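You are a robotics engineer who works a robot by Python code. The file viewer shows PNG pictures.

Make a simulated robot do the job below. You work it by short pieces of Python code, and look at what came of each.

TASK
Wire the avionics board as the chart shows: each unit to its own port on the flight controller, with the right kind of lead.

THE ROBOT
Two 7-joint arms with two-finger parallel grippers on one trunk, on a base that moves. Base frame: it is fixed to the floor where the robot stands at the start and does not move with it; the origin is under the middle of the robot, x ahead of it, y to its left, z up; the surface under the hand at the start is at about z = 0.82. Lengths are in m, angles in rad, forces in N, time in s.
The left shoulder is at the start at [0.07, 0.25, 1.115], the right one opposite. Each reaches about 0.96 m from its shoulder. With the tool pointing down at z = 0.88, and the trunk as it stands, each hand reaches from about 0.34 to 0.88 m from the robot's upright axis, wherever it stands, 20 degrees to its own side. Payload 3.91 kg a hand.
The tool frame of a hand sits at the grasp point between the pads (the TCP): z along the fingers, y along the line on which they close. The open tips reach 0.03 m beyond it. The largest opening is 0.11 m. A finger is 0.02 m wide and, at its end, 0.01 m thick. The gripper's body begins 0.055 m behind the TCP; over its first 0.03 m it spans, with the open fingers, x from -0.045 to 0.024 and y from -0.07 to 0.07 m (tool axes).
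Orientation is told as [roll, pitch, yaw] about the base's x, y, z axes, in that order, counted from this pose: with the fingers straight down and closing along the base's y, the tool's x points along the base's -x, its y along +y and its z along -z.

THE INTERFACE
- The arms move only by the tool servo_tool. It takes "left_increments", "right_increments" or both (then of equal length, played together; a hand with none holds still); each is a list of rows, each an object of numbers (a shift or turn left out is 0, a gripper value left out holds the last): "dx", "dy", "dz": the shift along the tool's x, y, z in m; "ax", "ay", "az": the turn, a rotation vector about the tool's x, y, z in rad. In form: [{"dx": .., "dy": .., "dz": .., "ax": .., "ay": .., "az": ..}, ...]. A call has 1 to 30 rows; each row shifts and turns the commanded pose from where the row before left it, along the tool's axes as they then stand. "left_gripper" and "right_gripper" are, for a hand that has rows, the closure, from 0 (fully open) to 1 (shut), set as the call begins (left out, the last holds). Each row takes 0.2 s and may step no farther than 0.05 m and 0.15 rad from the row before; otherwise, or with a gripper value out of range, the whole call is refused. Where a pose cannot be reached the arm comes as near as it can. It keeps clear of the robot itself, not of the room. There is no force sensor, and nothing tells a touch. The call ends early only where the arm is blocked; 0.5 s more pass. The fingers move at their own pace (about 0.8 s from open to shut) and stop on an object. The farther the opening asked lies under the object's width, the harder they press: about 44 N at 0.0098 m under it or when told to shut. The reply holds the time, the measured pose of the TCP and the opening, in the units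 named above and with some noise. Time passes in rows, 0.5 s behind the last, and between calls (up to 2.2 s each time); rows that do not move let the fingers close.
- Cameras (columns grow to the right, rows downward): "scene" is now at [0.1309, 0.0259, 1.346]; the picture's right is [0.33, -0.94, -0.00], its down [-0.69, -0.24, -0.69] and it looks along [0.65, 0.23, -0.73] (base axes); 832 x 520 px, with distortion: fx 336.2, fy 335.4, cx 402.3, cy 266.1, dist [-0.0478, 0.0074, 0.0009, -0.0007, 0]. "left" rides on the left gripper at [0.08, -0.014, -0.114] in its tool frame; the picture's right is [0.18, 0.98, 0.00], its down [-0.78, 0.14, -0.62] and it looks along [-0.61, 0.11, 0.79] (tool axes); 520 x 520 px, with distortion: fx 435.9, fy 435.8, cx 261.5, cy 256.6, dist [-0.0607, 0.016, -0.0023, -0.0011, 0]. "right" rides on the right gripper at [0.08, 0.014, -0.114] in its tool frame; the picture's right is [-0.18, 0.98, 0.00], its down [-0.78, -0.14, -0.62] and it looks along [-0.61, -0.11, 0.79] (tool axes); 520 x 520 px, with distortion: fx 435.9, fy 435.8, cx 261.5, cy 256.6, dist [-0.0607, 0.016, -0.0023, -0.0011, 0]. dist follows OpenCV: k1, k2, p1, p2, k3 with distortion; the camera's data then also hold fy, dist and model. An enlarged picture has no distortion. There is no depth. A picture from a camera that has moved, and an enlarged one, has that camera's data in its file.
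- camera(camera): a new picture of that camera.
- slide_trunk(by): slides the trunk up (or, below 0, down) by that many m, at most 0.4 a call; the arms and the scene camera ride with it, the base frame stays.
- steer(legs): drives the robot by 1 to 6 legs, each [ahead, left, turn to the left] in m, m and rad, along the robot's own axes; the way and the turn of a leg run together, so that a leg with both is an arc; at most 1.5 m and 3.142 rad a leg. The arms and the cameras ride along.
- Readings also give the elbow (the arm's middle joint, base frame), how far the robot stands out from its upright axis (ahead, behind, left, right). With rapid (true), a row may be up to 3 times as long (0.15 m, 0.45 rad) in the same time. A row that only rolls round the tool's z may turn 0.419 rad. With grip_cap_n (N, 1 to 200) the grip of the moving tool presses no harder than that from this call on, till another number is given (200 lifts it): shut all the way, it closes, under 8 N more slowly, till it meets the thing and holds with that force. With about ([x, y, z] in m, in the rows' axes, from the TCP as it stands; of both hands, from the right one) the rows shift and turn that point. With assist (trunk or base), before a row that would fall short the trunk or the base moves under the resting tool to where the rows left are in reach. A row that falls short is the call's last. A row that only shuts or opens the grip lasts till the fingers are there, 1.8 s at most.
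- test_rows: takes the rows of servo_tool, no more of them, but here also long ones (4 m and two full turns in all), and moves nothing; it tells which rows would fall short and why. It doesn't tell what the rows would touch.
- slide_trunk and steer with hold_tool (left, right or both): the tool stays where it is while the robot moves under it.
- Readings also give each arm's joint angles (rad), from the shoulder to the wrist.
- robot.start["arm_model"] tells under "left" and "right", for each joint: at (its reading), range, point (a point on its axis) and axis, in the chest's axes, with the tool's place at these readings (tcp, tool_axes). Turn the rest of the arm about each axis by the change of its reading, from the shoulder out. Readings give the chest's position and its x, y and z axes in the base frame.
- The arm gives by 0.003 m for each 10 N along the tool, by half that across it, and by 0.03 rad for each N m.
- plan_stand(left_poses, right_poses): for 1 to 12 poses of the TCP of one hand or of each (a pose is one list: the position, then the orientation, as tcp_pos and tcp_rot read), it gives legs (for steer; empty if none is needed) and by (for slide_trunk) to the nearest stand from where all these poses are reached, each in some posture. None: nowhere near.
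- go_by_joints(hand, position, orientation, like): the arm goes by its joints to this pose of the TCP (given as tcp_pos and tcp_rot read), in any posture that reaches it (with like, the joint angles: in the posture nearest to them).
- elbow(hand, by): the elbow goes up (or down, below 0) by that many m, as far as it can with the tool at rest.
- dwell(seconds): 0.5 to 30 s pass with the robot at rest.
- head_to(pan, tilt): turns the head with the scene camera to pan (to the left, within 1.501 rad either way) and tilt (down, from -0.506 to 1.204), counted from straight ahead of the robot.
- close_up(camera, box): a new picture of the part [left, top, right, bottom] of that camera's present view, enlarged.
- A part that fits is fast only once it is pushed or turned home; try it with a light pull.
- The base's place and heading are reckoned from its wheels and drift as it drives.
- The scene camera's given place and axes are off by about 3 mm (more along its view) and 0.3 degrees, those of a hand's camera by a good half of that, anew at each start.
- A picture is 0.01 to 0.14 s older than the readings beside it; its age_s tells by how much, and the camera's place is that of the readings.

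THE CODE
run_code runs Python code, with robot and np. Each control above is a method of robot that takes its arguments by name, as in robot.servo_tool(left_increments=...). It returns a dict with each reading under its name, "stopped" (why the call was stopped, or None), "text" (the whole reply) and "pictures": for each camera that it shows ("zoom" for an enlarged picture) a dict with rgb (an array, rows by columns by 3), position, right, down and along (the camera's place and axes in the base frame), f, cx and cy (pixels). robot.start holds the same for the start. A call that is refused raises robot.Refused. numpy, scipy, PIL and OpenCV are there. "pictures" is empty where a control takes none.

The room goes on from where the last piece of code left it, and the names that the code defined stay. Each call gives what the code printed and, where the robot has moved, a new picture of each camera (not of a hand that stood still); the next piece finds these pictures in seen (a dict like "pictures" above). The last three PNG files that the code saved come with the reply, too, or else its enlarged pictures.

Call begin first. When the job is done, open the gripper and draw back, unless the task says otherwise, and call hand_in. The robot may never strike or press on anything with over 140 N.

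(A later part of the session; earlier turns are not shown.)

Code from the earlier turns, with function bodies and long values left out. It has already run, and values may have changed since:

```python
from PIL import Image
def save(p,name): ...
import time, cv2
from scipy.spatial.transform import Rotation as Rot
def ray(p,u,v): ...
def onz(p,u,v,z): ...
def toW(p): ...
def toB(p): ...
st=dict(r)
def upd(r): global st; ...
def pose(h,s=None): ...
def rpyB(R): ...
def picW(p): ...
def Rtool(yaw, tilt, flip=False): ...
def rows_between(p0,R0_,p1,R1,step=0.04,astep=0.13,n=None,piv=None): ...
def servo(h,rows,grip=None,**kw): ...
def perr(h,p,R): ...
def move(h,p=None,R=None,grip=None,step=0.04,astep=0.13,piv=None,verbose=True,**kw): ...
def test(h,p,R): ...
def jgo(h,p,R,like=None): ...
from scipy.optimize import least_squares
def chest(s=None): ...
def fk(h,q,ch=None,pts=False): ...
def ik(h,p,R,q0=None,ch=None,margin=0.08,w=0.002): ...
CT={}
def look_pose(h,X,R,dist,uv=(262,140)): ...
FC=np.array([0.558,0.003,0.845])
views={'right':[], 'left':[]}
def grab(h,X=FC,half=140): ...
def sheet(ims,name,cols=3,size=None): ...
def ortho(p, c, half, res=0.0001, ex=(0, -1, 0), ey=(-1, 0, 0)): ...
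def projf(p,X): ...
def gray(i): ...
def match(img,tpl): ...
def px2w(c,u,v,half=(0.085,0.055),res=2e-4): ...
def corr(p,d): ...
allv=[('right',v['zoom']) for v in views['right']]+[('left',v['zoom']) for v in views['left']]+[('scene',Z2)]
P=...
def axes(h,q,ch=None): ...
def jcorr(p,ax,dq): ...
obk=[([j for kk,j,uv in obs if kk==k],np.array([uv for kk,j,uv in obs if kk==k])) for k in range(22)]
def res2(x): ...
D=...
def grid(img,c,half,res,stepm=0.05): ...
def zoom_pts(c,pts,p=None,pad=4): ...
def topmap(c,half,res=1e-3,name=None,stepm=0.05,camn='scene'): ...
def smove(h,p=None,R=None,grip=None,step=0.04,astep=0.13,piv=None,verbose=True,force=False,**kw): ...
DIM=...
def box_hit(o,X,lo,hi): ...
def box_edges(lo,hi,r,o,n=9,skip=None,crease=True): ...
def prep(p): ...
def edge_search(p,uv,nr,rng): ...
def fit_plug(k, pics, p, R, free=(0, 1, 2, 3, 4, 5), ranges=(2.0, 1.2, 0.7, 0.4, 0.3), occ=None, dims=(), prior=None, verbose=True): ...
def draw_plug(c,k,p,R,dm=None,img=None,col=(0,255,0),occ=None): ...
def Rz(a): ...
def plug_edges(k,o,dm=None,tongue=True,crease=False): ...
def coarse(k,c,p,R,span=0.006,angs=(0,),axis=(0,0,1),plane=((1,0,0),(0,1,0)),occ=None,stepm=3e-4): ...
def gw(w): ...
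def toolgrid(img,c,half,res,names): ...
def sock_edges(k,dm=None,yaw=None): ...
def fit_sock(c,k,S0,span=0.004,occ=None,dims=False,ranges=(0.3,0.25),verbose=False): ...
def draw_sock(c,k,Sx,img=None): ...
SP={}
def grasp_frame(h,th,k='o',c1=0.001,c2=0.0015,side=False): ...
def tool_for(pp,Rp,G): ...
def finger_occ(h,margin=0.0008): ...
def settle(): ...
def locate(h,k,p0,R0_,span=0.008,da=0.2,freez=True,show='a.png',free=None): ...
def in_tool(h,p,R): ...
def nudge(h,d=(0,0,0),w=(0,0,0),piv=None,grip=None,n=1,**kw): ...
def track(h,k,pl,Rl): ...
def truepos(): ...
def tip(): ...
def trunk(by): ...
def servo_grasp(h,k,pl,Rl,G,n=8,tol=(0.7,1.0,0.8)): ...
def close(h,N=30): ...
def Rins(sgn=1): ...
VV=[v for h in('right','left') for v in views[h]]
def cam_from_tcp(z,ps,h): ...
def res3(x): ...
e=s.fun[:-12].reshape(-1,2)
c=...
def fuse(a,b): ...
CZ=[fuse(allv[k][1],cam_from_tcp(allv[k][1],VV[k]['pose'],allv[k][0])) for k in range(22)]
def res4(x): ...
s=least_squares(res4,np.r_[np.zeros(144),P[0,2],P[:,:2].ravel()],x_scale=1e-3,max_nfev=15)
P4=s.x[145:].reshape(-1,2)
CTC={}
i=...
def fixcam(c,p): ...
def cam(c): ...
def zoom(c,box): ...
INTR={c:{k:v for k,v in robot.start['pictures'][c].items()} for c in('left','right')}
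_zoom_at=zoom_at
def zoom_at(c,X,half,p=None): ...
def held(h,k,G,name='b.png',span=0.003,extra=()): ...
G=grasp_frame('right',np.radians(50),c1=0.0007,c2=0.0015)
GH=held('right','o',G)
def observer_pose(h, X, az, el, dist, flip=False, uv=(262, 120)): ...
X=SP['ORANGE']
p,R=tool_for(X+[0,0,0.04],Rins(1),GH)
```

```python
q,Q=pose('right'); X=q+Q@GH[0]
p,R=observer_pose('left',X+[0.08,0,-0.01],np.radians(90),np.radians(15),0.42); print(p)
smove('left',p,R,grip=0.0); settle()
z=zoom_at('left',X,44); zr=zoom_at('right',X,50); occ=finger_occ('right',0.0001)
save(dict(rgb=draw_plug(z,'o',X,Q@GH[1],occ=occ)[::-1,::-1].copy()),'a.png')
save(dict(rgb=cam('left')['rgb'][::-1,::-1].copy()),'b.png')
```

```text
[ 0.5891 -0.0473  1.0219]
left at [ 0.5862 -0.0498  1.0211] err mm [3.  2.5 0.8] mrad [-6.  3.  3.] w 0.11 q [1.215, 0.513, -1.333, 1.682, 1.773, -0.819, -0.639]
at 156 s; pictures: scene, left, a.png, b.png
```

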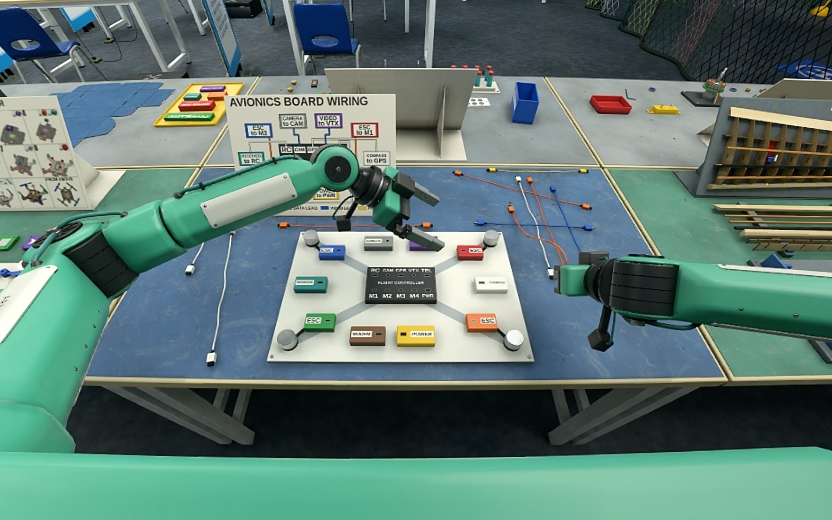

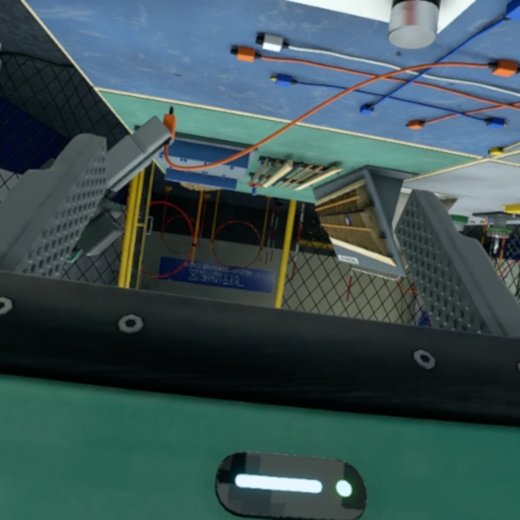

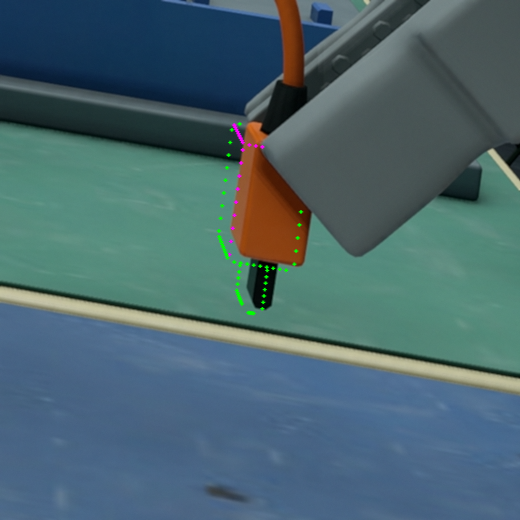

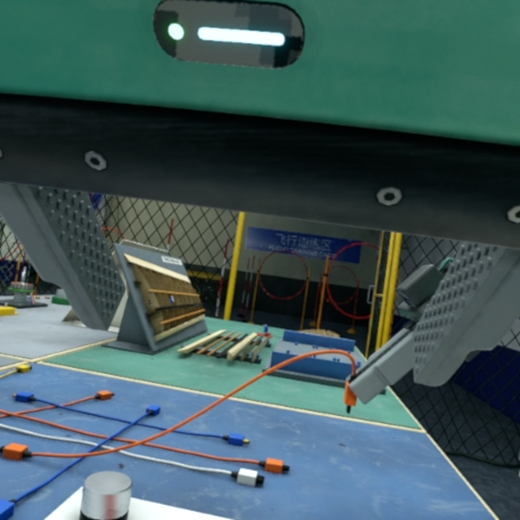

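```python
smove('left',[0.50,0.30,1.08],Rtool(-0.5,0.3))
def ik_any(h,p,R,ch=None,margin=0.1):
    seeds={'right':[[1.5,0.8,-2.0,1.6,-1.3,1.4,-2.0],[1.5,0.8,-2.0,1.6,-1.3,1.4,1.0],[1.5,0.8,-2.0,1.6,1.8,-1.4,0.0]],'left':[[1.5,0.8,-1.8,1.6,1.6,-1.4,1.5],[1.5,0.8,-1.8,1.6,1.6,-1.4,-1.5],[1.5,0.8,-1.8,1.6,-1.5,1.4,0.0]]}[h]
    for s in seeds:
        q,e=ik(h,p,R,s,ch,margin)
        if e<1e-3: return q
    return None
t0=time.time()
for h,X in (('right',[0.44,-0.46,0.8245]),('right',[0.62,-0.45,0.8245]),('left',[0.5,-0.44,0.8245])):
    for yaw in (0,-45,-90,-135,180):
        p,R=tool_for(X,Rz(np.radians(yaw)),G); q=ik_any(h,p,R)
        print(h,X,yaw,None if q is None else np.round(q,2), None if q is None else np.round(fk(h,q,pts=True)[2][3],2))
print(time.time()-t0)
```

```text
left at [0.4965 0.3027 1.0779] err mm [ 3.5 -2.7  2.1] mrad [3. 3. 0.] w 0.11 q [1.529, 1.23, -1.428, 2.199, 1.48, -1.389, 0.478]
right [0.44, -0.46, 0.8245] 0 [ 1.31  1.61 -2.22  2.19 -0.37 -0.61 -1.29] [ 0.06 -0.65  1.22]
right [0.44, -0.46, 0.8245] -45 [ 1.53  1.15 -2.47  2.24  0.16 -1.5  -0.73] [ 0.24 -0.61  1.21]
right [0.44, -0.46, 0.8245] -90 [ 1.36  0.96 -2.07  1.98 -2.31  1.85  2.79] [ 0.3  -0.56  1.17]
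right [0.44, -0.46, 0.8245] -135 [ 1.56  0.79 -2.28  1.59  1.56 -1.72  0.01] [ 0.36 -0.52  1.21]
right [0.44, -0.46, 0.8245] 180 [ 1.41  0.9  -2.04  1.27 -1.2   1.8  -2.84] [ 0.32 -0.55  1.18]
right [0.62, -0.45, 0.8245] 0 [ 1.46  1.23 -2.17  1.83  0.02 -0.54 -1.4 ] [ 0.21 -0.62  1.2 ]
right [0.62, -0.45, 0.8245] -45 [ 1.35  0.97 -2.    1.81 -2.76  1.34  2.1 ] [ 0.3  -0.57  1.17]
right [0.62, -0.45, 0.8245] -90 [ 1.48  0.63 -2.15  1.41 -2.11  1.63  2.54] [ 0.4  -0.47  1.19]
right [0.62, -0.45, 0.8245] -135 [ 1.43  0.39 -2.27  0.75 -1.47  1.76  2.69] [ 0.44 -0.39  1.17]
right [0.62, -0.45, 0.8245] 180 None None
left [0.5, -0.44, 0.8245] 0 None None
left [0.5, -0.44, 0.8245] -45 None None
left [0.5, -0.44, 0.8245] -90 None None
left [0.5, -0.44, 0.8245] -135 None None
left [0.5, -0.44, 0.8245] 180 None None
2.6980459690093994
at 159 s; pictures: scene, left
```

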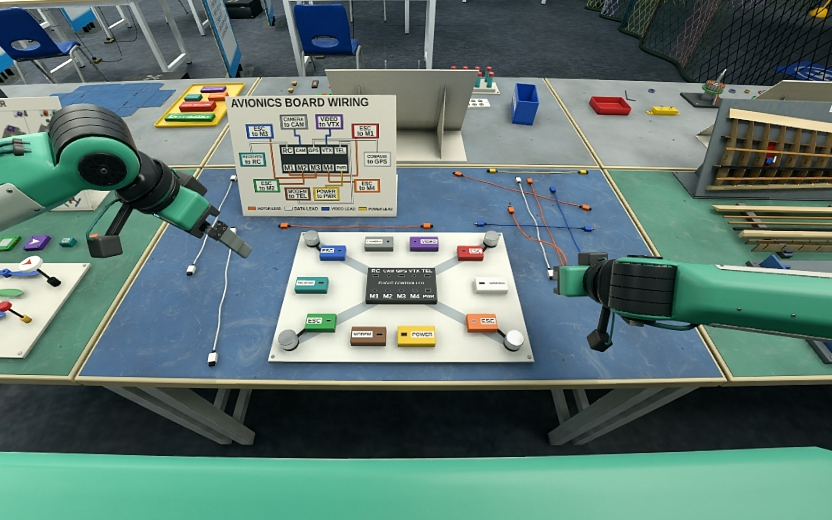

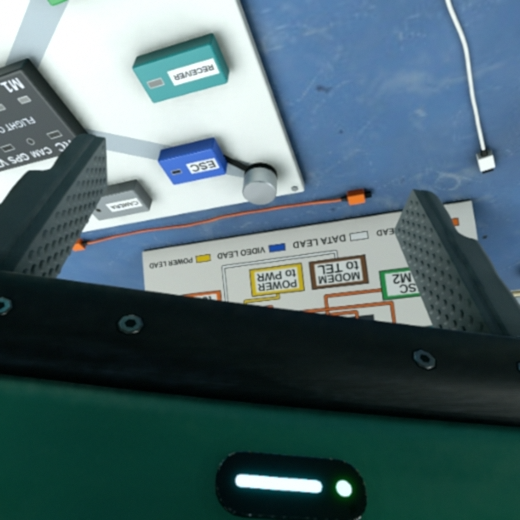

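```python
GHs={'right':GH}
def pmove(h,X,R=None,step=0.03,**kw):
    g=GHs[h]; R=pose(h)[1] if R is None else R
    return smove(h,np.array(X)-R@g[0],R,piv=g[0],step=step,**kw)
def ppos(h): p,R=pose(h); return p+R@GHs[h][0]
pmove('right',[0.60,-0.31,0.97],Rtool(0,0.1))
trunk(0.09)
pmove('right',[0.73,-0.31,1.06],Rtool(0,0.2))
trunk(0.12); settle()
print(ppos('right'),st['trunk travel left (down, up)'])
upd(robot.head_to(pan=-0.3,tilt=0.9))
```

```text
right at [ 0.5988 -0.3082  1.0109] err mm [ 0.6 -1.8  0.9] mrad [ 2. -1.  2.] w 0.0129 q [1.829, 0.93, -1.986, 1.794, -1.543, 1.269, -2.3]
right at [ 0.7259 -0.3104  1.1022] err mm [-0.7  0.4 -0.6] mrad [ 1. -1.  0.] w 0.0129 q [1.754, 0.721, -1.951, 1.372, -1.503, 1.183, -2.505]
[ 0.7309 -0.3084  1.1812] [-0.872, 0.068]
at 168 s; pictures: scene, right, left
```

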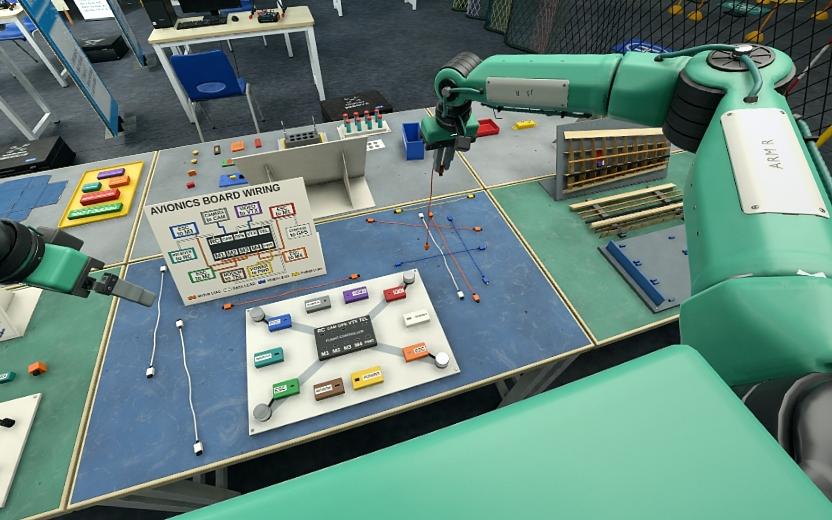

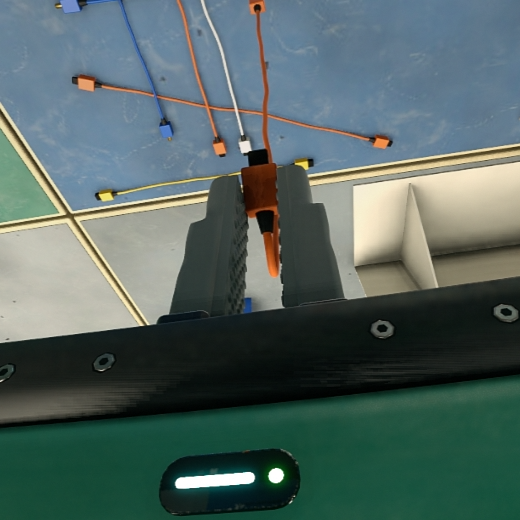

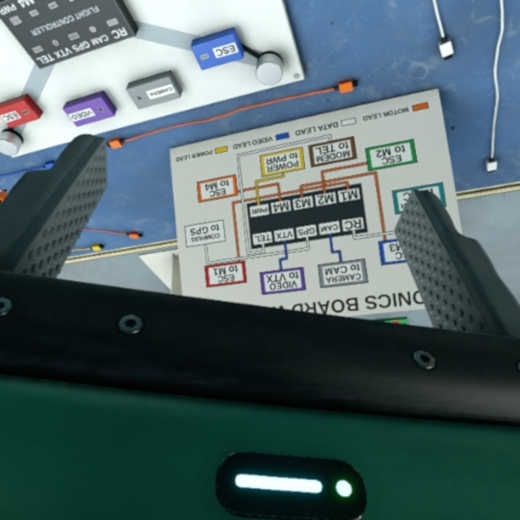

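```python
def tri(obs_):
    A=np.zeros((3,3)); b=np.zeros(3)
    for c,u,v in obs_:
        o,d=ray(c,u,v); M=np.eye(3)-np.outer(d,d); A+=M; b+=M@o
    return np.linalg.solve(A,b)
X=tri([(cam('scene'),427,246),(cam('right'),257,5)]); print(X,X-ppos('right'))
pmove('right',[0.45,-0.40,1.20],Rtool(-np.pi/2,0.0),step=0.02,astep=0.08); upd(robot.dwell(seconds=3))
save(zoom_at('scene',[0.45,-0.44,0.9],70),'a.png')
```

```text
[ 0.7751 -0.3103  0.874 ] [ 0.0426 -0.0021 -0.306 ]
right at [ 0.4474 -0.4055  1.2406] err mm [2.6 1.9 1.1] mrad [-5. -4. -2.] w 0.0129 q [2.033, 1.374, -2.086, 2.128, -1.524, 1.47, -0.845]
at 177 s; pictures: scene, right, a.png
```

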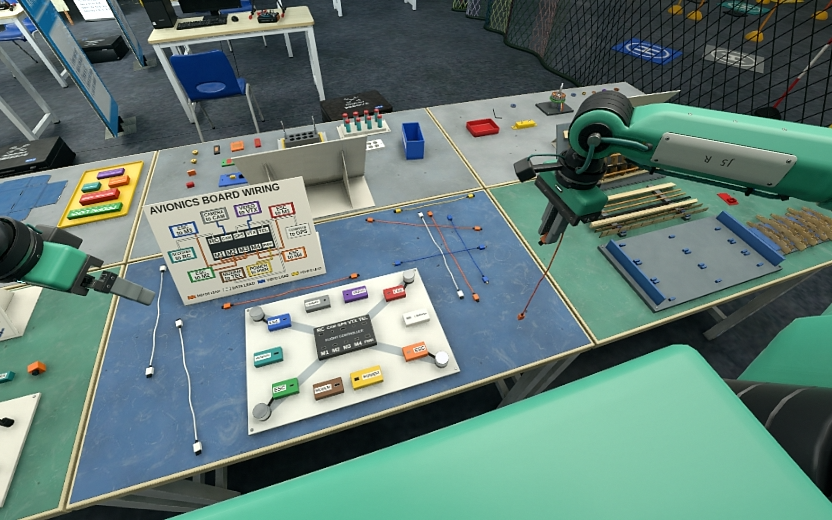

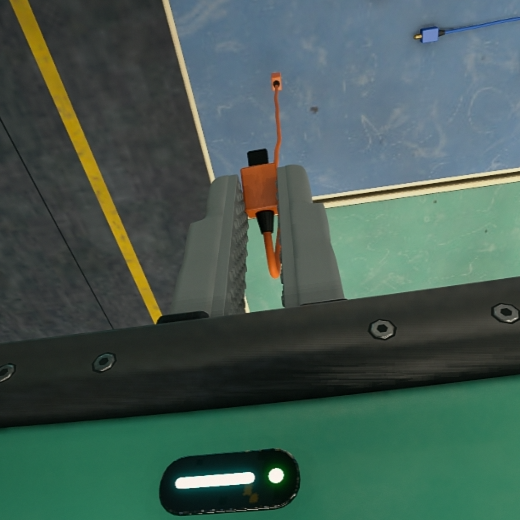

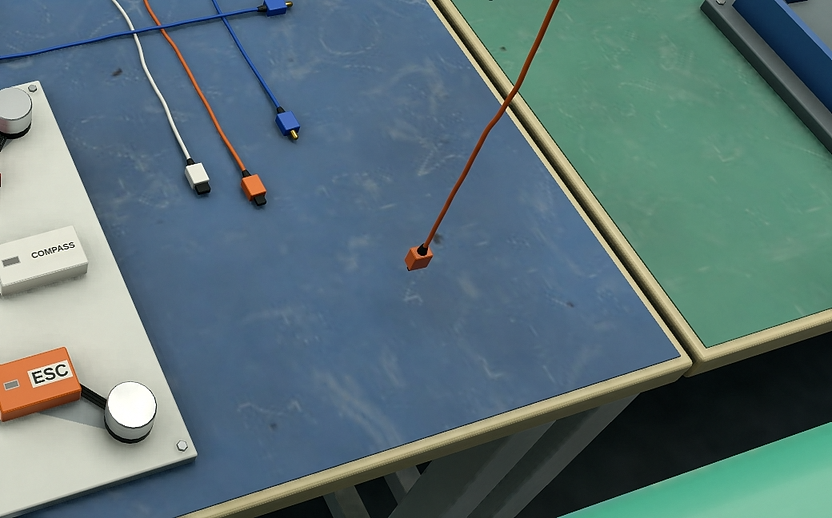

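```python
pmove('right',[0.465,-0.40,1.155],step=0.015)
pmove('right',[0.465,-0.34,1.115],step=0.015)
pmove('right',[0.465,-0.26,1.05],step=0.015)
trunk(-0.06)
pmove('right',[0.465,-0.18,0.95],step=0.015)
save(zoom_at('scene',[0.45,-0.35,0.85],70),'a.png')
```

```text
right at [ 0.4659 -0.4039  1.1982] err mm [-0.7  0.1 -1.5] mrad [ 4.  3. -1.] w 0.0129 q [1.934, 1.318, -2.11, 2.072, -1.581, 1.361, -0.843]
right at [ 0.4666 -0.345   1.1574] err mm [-1.5  1.4 -0.7] mrad [-2.  1.  0.] w 0.0129 q [1.817, 1.171, -2.122, 2.105, -1.658, 1.239, -0.653]
right at [ 0.4641 -0.262   1.0928] err mm [ 0.9 -1.7 -1.1] mrad [ 2.  0. -0.] w 0.0129 q [1.676, 0.941, -2.147, 2.094, -1.778, 1.114, -0.389]
right at [ 0.4646 -0.183   0.9895] err mm [ 0.4 -0.7  2.2] mrad [-0.  1.  0.] w 0.0129 q [1.553, 0.714, -2.122, 2.019, -1.855, 1.073, -0.192]
at 187 s; pictures: scene, right, left, a.png
```

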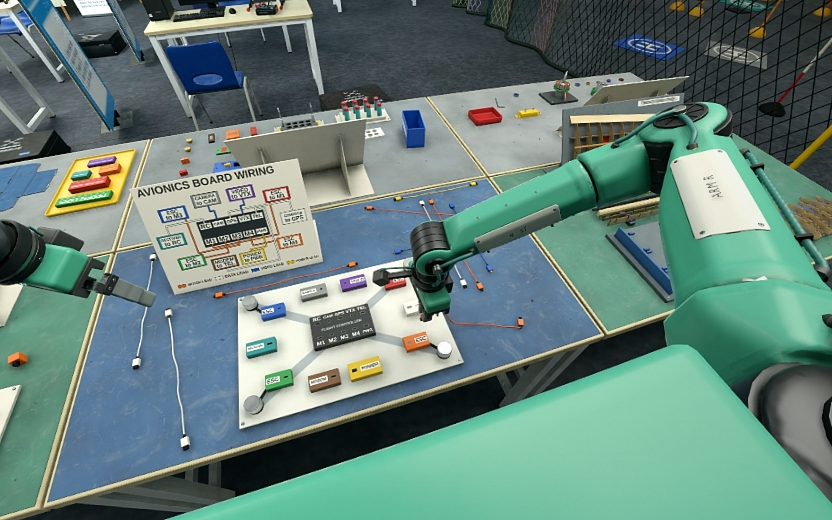

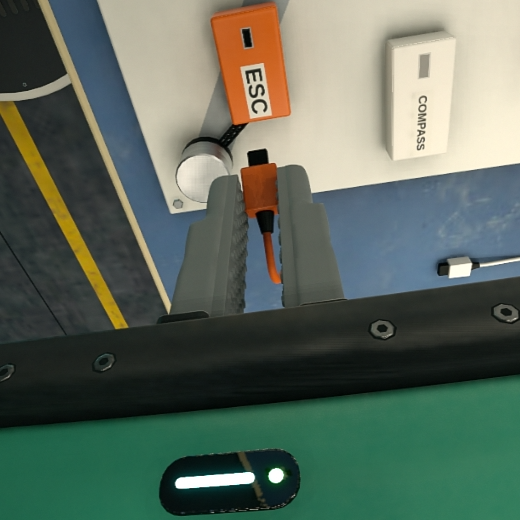

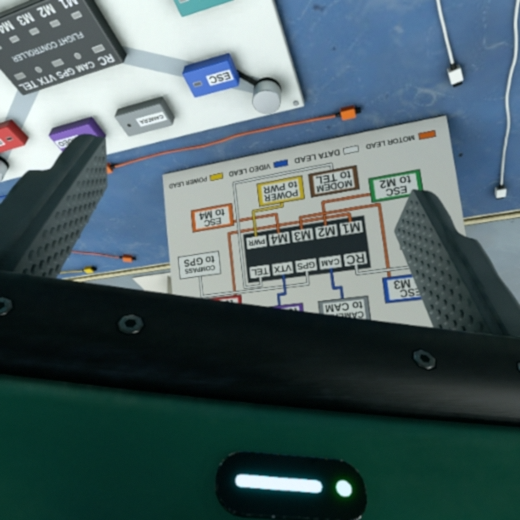

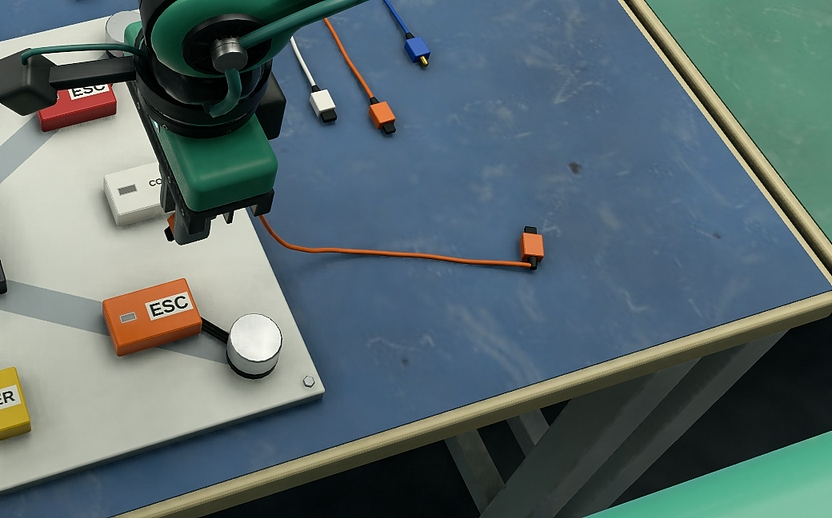

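```python
def Rtool_ins(h,sgn=1): return Rins(sgn)@GHs[h][1].T
X=SP['ORANGE']
pmove('right',X+[0,0,0.07],Rtool_ins('right'))
p,R=observer_pose('left',X,np.radians(75),np.radians(30),0.28); smove('left',p,R)
pmove('right',X+[0,0,0.016],Rtool_ins('right'),step=0.02); settle()
GHs['right']=held('right','o',GHs['right'],name=None)
zr=zoom_at('right',X+[0,0,0.012],62); zl=zoom_at('left',X+[0,0,0.012],44)
q,Q=pose('right'); occ=finger_occ('right',0.0001)
sheet([draw_sock(z,'o',X,draw_plug(z,'o',ppos('right'),Q@GHs['right'][1],occ=occ))[::-1,::-1] for z in(zr,zl)],'a.png')
```

```text
Traceback (most recent call last):
  File "code38", line 4, in <module>
    pmove('right',X+[0,0,0.07],Rtool_ins('right'))
    ~~~~~^^^^^^^^^^^^^^^^^^^^^^^^^^^^^^^^^^^^^^^^^
  File "code35", line 5, in pmove
    return smove(h,np.array(X)-R@g[0],R,piv=g[0],step=step,**kw)
  File "code16", line 6, in smove
    if 'every row is in reach' not in t and not force: raise RuntimeError(t)
                                                       ^^^^^^^^^^^^^^^^^^^^^
RuntimeError: right hand would fall short: row 6 (row 6: joint 3, 5 at its end (1 is at the shoulder); short by 0.003 m and 0.052 rad; another posture of the arm reaches the last pose; with assist the robot looks for a place from which the rows are in reach)
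at 187 s; pictures: scene
```

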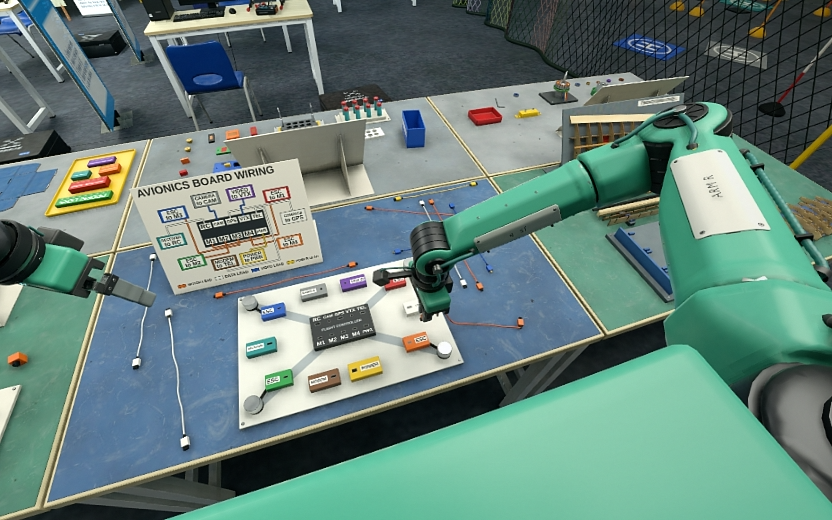

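```python
def trunk_to(z,hold=None):
    by=z-st['chest position'][2]
    kw={} if hold is None else dict(hold_tool=hold)
    return upd(robot.slide_trunk(by=float(by),**kw))
trunk_to(1.20,'right'); print(st['chest position'],ppos('right'),pose('left')[0])
pmove('right',X+[0,0,0.07],Rtool_ins('right'))
p,R=observer_pose('left',X,np.radians(75),np.radians(30),0.28); smove('left',p,R)
pmove('right',X+[0,0,0.016],Rtool_ins('right'),step=0.02); settle()
GHs['right']=held('right','o',GHs['right'],name=None)
zr=zoom_at('right',X+[0,0,0.012],62); zl=zoom_at('left',X+[0,0,0.012],44)
q,Q=pose('right'); occ=finger_occ('right',0.0001)
sheet([draw_sock(z,'o',X,draw_plug(z,'o',ppos('right'),Q@GHs['right'][1],occ=occ))[::-1,::-1] for z in(zr,zl)],'a.png')
```

```text
[0.0349, -0.0709, 1.2026] [ 0.4654 -0.1795  0.9478] [0.4978 0.3002 1.0511]
right at [ 0.4369 -0.1479  0.9533] err mm [1.9 0.3 0.1] mrad [ 2. -2. -5.] w 0.0129 q [1.855, 0.572, -2.281, 2.503, -2.574, 1.414, -0.972]
left at [ 0.4912 -0.0435  0.9527] err mm [-2.2  0.7 -0.8] mrad [-3. -1. -3.] w 0.11 q [1.265, 0.511, -1.468, 1.855, 1.677, -0.998, -0.609]
right at [ 0.4401 -0.1456  0.899 ] err mm [-1.2 -2.   0.4] mrad [-3.  4. -1.] w 0.0129 q [1.667, 0.567, -2.29, 2.429, -2.738, 1.457, -0.969]
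fit o n 40 median mm 0.018 inl 1.00 {}
held: in tool [ 0.0037 -0.0001  0.0417] slip mm (a,w,t) [0.06 0.06 0.02] turn deg [-0.  -0.1  0.1] width 0.0129
at 198 s; pictures: scene, right, left, a.png
```

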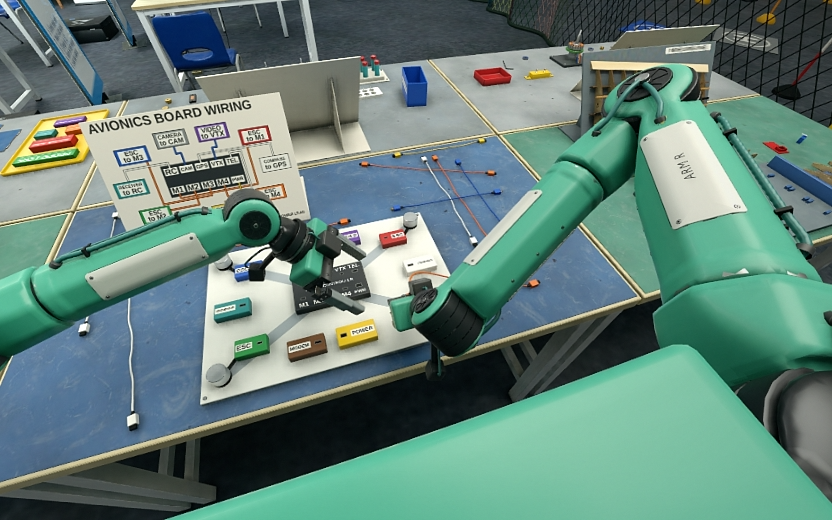

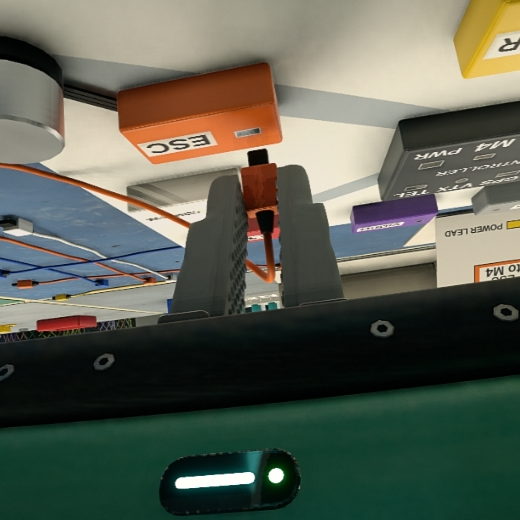

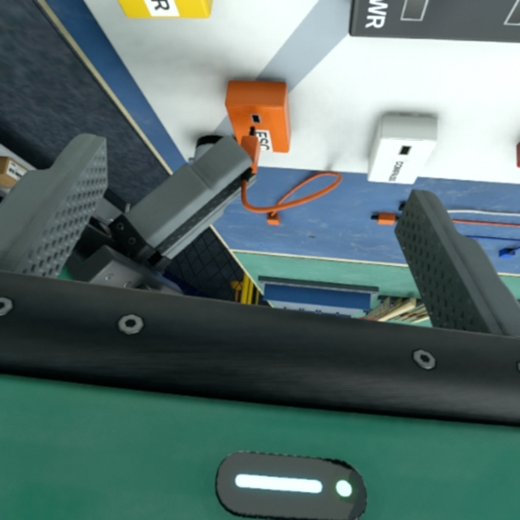

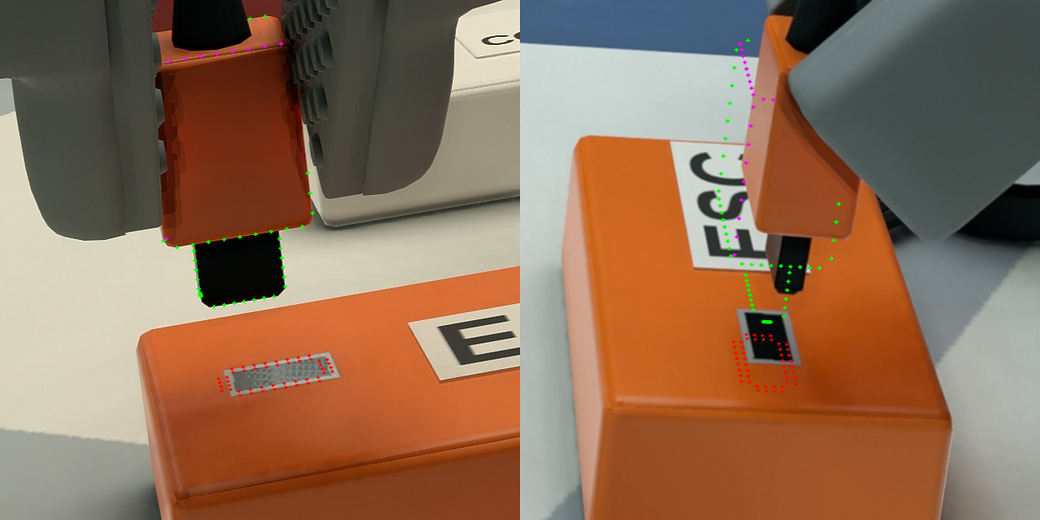

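```python
OTHER={'left':'right','right':'left'}
def plug_occ(k,p,R,m=0.0005):
    d=DIM[k]; B=[(np.array([-d['L'],-d['W']/2,-d['T']/2])-m,np.array([0,d['W']/2,d['T']/2])+m),(np.array([0,-d['tw']/2,-d['tt']/2])-m,np.array([d['tl'],d['tw']/2,d['tt']/2])+m)]
    def occ(c,X):
        o=R.T@(c['position']-p); Xt=(X-p)@R
        return box_hit(o,Xt,*B[0])|box_hit(o,Xt,*B[1])
    return occ
def shifted(c,d): q=dict(c); q['position']=c['position']+d; return q
def relpose(h,k,X,obs=None,name='a.png',span=0.005,verbose=True):
    obs=obs or OTHER[h]; q,Q=pose(h); g=GHs[h]; p=q+Q@g[0]; R=Q@g[1]; mid=(X+p-R[:,0]*0.018)/2
    zr=zoom_at(h,mid,56); zo=zoom_at(obs,mid,44); prep(zr); prep(zo); focc=finger_occ(h,0.0001); po=plug_occ(k,p,R)
    Sr,_=fit_sock(zr,k,X,span=span,occ=lambda c,Y:po(c,Y)|focc(c,Y))
    d=p-zo['position']; d/=np.linalg.norm(d); e1=np.cross(d,[0,0,1.]); e1/=np.linalg.norm(e1); e2=np.cross(d,e1)
    below=lambda c,Y,dd=np.zeros(3): False
    # plug as the observer sees it (points under the socket plane are hidden)
    hz=max(0,(p-Sr)[2]); vis=lambda Y,pp:(Y-pp)@R[:,0]>hz-0.0005
    p2,_=coarse(k,zo,p,R,span=span+0.001,plane=(e1,e2),occ=lambda c,Y:focc(c,Y)|vis(Y,p))
    sh=p2-p; po2=plug_occ(k,p2,R)
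    So,_=fit_sock(zo,k,X+sh,span=span,occ=lambda c,Y:po2(c,Y)|focc(shifted(c,-sh),Y-sh))
    cr=shifted(zr,X-Sr); co=shifted(zo,X-So); dr=X-Sr; do=sh+X-So
    pj=tri([(cr,*projf(zr,p)[0]),(co,*projf(zo,p2)[0])])
    def occ(c,Y):
        ref_=(p+dr) if c is cr else (p+do); dd=pj-ref_; dc=dr if c is cr else do
        return focc(shifted(c,-dc),Y-dd-dc)|(Y[:,2]<X[2]+0.0004)
    Rn=R.copy(); j=1 if abs(R[:,1]@Q[:,1])>0.7 else 2
    pr=lambda pp,RR_: np.r_[np.cross(RR_[:,j],Rn[:,j])*25,Rot.from_matrix(Rn.T@RR_).as_rotvec()*2]
    pf,Rf,_=fit_plug(k,[cr,co],pj,R,ranges=(.6,.4,.3),occ=occ,prior=pr,verbose=False)
    e=pf+Rf[:,0]*DIM[k]['tl']-X; e1v=p+R[:,0]*DIM[k]['tl']-Sr
    Rd=min((Rins(1),Rins(-1)),key=lambda A:np.linalg.norm(A-Rf)); w=Rot.from_matrix(Rf@Rd.T).as_rotvec()
    if verbose: print(' tip-socket mm',np.round(e*1e3,2),'own view only',np.round(e1v*1e3,2),'tilt deg',np.round(np.degrees(w),1))
    if name: sheet([draw_sock(c,k,X,draw_plug(c,k,pf,Rf,occ=occ))[::(-1 if c['down'][2]>0 else 1),::(-1 if c['down'][2]>0 else 1)] for c in(cr,co)],name)
    return e,w
t0=time.time(); e,w=relpose('right','o',X); print(time.time()-t0)
```

```text
tip-socket mm [-0.14  2.72  8.32] own view only [1.35 2.58 7.61] tilt deg [ 0.1 -1.6 -1.7]
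4.961578369140625
at 198 s; pictures: a.png
```

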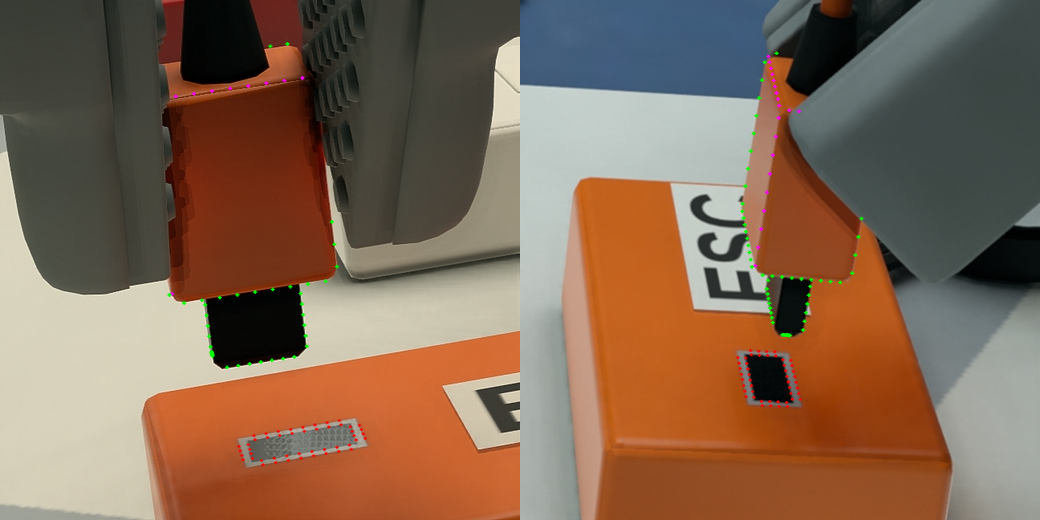

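```python
def tipv(h,k): g=GHs[h]; return g[0]+g[1][:,0]*DIM[k]['tl']
def align(h,k,X,e,w,hz=0.0015,n=8,tol=0.00035,gain=0.8):
    for i in range(n):
        lat=np.linalg.norm(e[:2])
        if lat<tol and abs(e[2]-hz)<0.001: break
        dz=-(e[2]-hz); dz*=0.6 if abs(dz)>0.002 else 0.5
        d=np.r_[-e[:2]*(gain if lat>0.001 else 0.6),dz]; ww=np.array([0,-w[1],0]) if abs(w[1])>0.017 and e[2]>0.003 else np.zeros(3)
        nudge(h,d,ww,piv=tipv(h,k),n=2 if np.linalg.norm(d)>0.004 else 1); print('cmd',np.round(d*1e3,2),end='')
        e,w=relpose(h,k,X,span=0.004)
    return e,w
e,w=align('right','o',X,e,w)
```

```text
cmd [ 0.11 -2.17 -4.09] tip-socket mm [-0.26  1.06  4.61] own view only [1.76 0.9  3.56] tilt deg [-0.1 -0.3 -1.5]
cmd [ 0.21 -0.84 -1.87] tip-socket mm [-0.3   0.13  2.67] own view only [0.15 0.11 2.22] tilt deg [ 0.1 -0.3 -1. ]
cmd [ 0.18 -0.08 -0.59] tip-socket mm [-0.46 -0.4   2.1 ] own view only [-0.2  -0.41  1.87] tilt deg [ 0.1 -0.1 -1.3]
cmd [ 0.28  0.24 -0.3 ] tip-socket mm [-0.44 -0.35  1.72] own view only [ 0.88 -0.49  0.97] tilt deg [ 1.  -0.2 -1.4]
cmd [ 0.26  0.21 -0.11] tip-socket mm [ 0.02 -0.41  0.49] own view only [ 0.18 -0.41  0.34] tilt deg [-0.1 -0.2 -0.4]
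cmd [-0.01  0.25  0.5 ] tip-socket mm [ 0.09 -0.3   0.98] own view only [ 0.41 -0.31  0.83] tilt deg [ 0.  -0.1 -0.6]
at 201 s; pictures: scene, right, a.png
```

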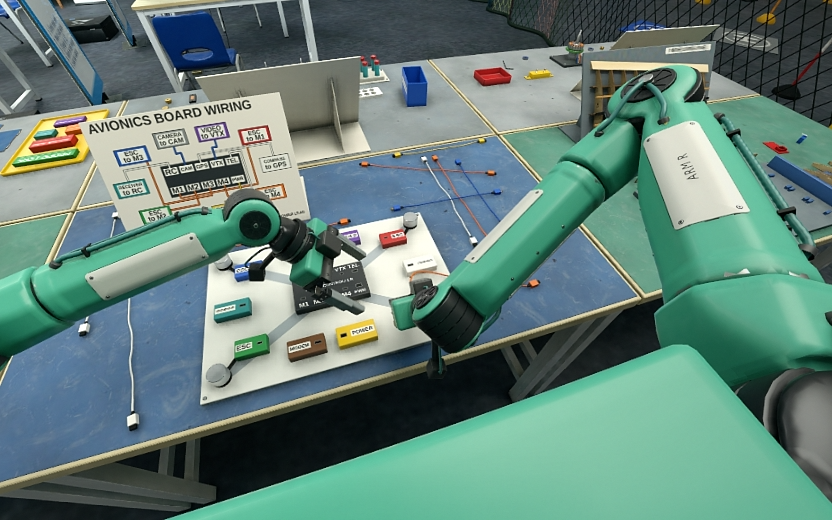

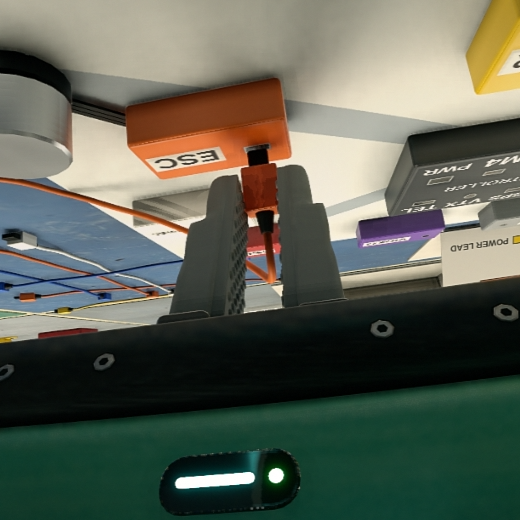

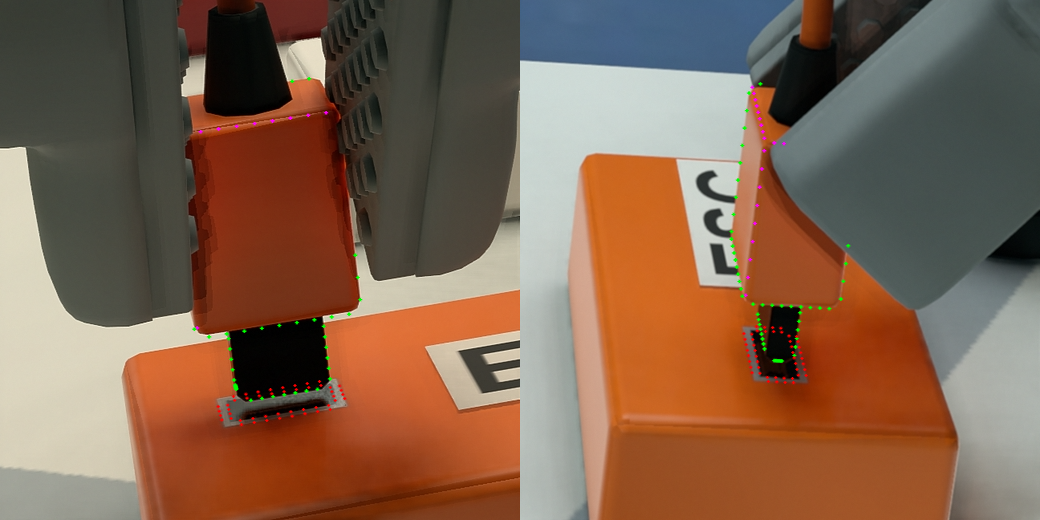

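```python
def up(c): return c['rgb'][::-1,::-1] if c['down'][2]>0 else c['rgb']
def box_for(c,X,half):
    u,v=projf(fixcam(c,INTR[c]),X)[0]; u=np.clip(u,half,520-half); v=np.clip(v,half,520-half); return [u-half,v-half,u+half,v+half]
bo=box_for('left',X+[0,0,0.008],44); br=box_for('right',X+[0,0,0.004],56)
ims=[];ims2=[]; z0=ppos('right')[2]
for dz in (0.003,0.003,0.003,0.002):
    nudge('right',[0,0,-dz],n=2); print(round((ppos('right')[2]-z0)*1e3,1),st['right_width'])
    ims.append(up(zoom('left',bo))); ims2.append(up(zoom('right',br)))
sheet(ims+ims2,'a.png',4,400)
```

```text
-2.6 0.0129
-3.3 0.0129
-6.2 0.0129
-9.2 0.0129
at 203 s; pictures: scene, right, a.png
```

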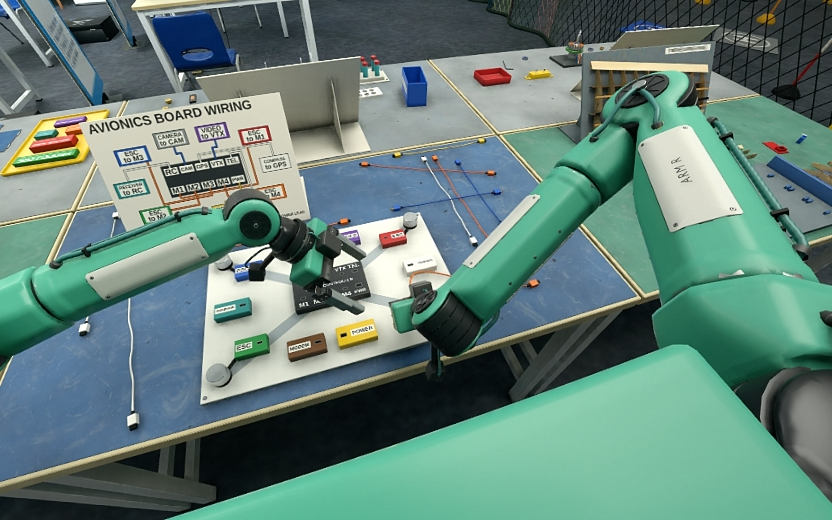

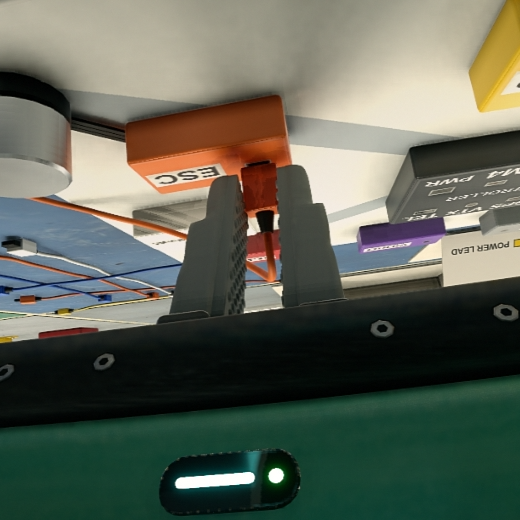

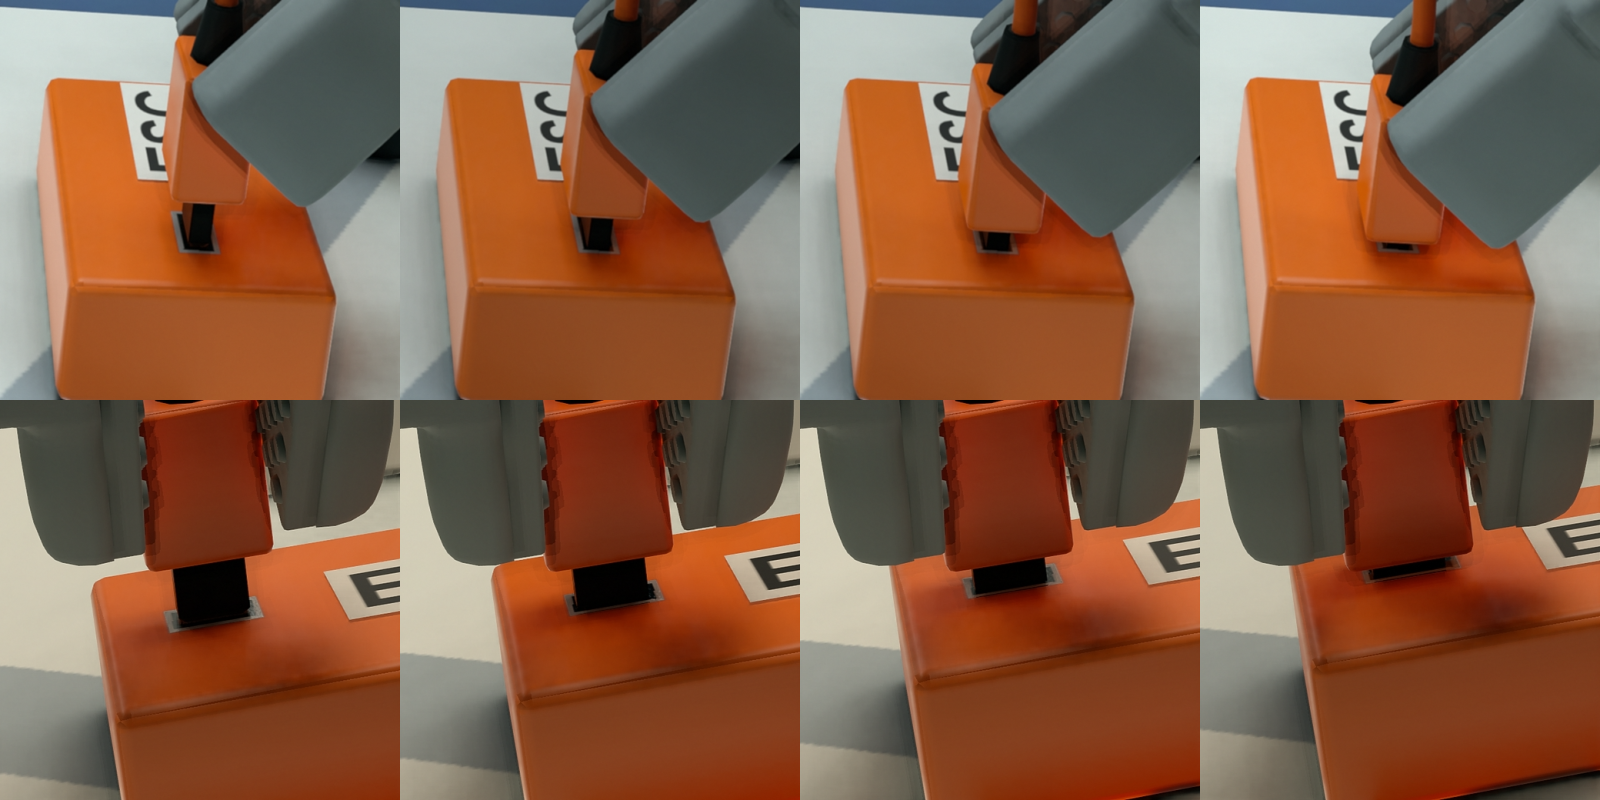

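```python
ims=[];ims2=[]
for dz in (0.002,0.002,0.0015):
    nudge('right',[0,0,-dz],n=2); print(round((ppos('right')[2]-z0)*1e3,1),st['right_width'])
    ims.append(up(zoom('left',bo))); ims2.append(up(zoom('right',br)))
sheet(ims+ims2,'a.png',3,520)
```

```text
-8.9 0.0129
-9.0 0.0129
-9.0 0.0129
at 205 s; pictures: scene, a.png
```

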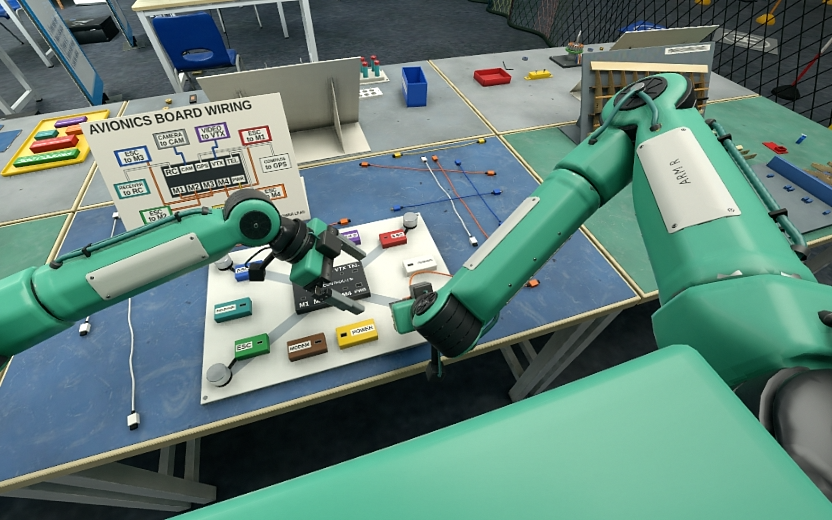

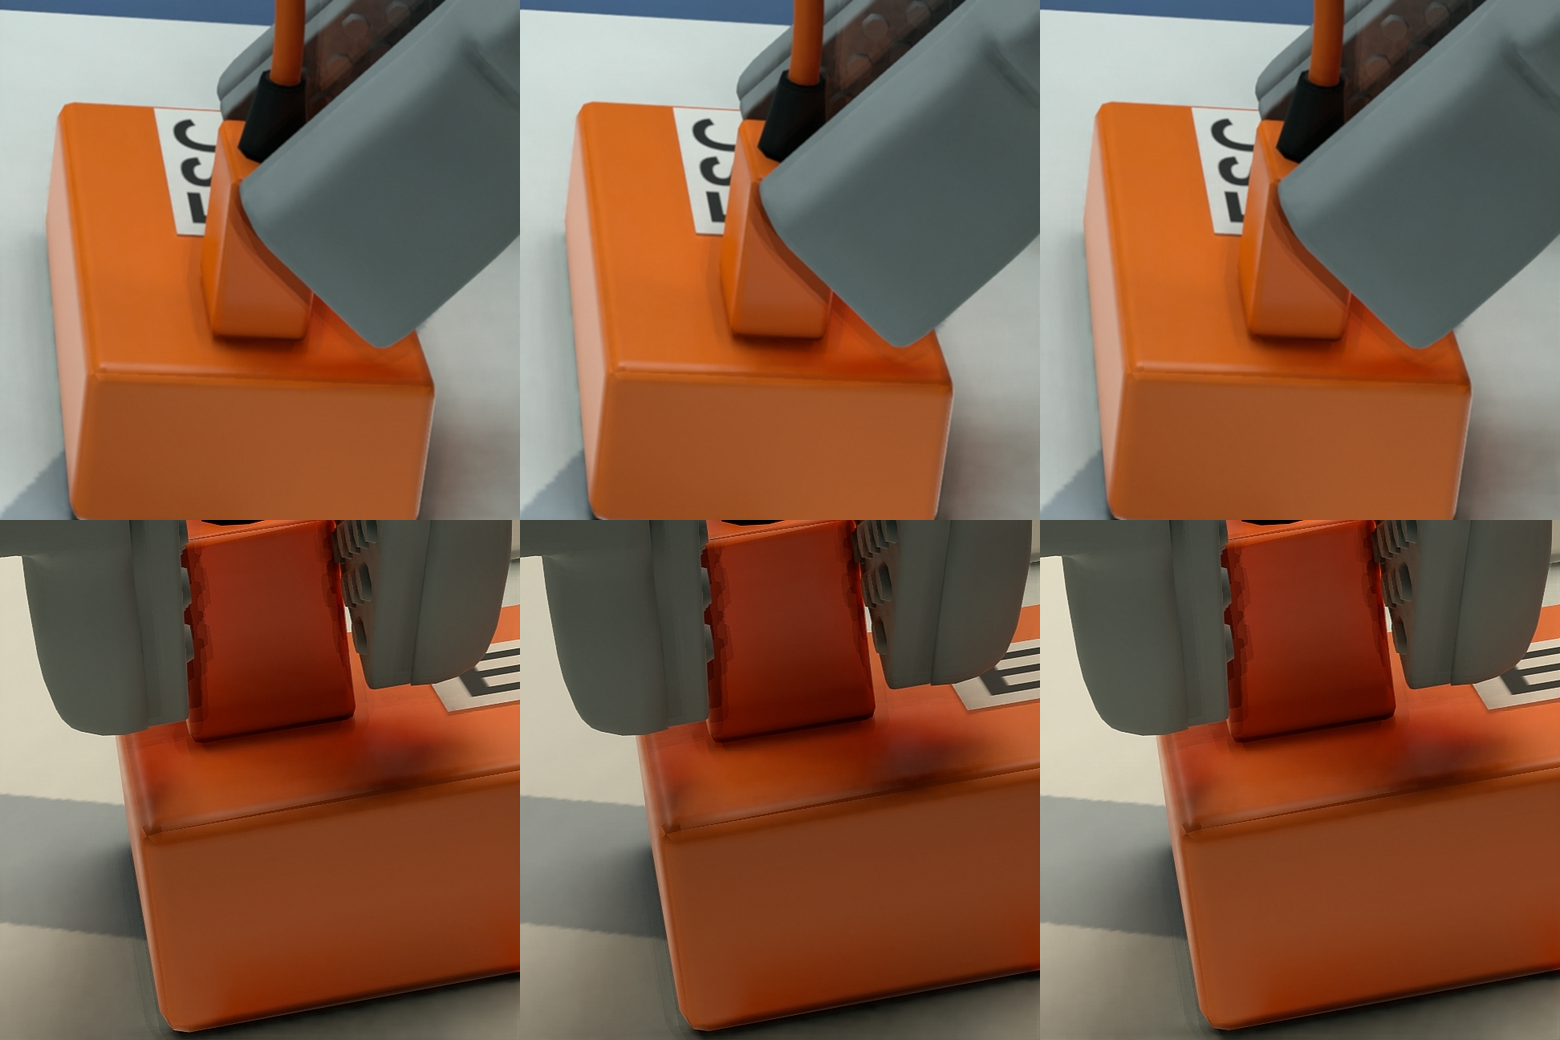

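```python
ims=[]
for dz in (0.005,0.0025,0.001,0.001):
    nudge('right',[0,0,dz],n=2); print(round((ppos('right')[2]-z0)*1e3,1),st['right_width'],st['right_joint angles'])
    ims.append(up(zoom('left',bo)))
sheet(ims,'a.png',4,420)
```

```text
-9.0 0.0129 [1.639, 0.572, -2.302, 2.4, -2.752, 1.428, -0.976]
-9.0 0.0129 [1.642, 0.574, -2.3, 2.4, -2.744, 1.421, -0.979]
-8.9 0.0129 [1.644, 0.576, -2.299, 2.4, -2.74, 1.419, -0.981]
-8.9 0.0129 [1.646, 0.576, -2.299, 2.4, -2.735, 1.415, -0.984]
at 207 s; pictures: scene, a.png
```

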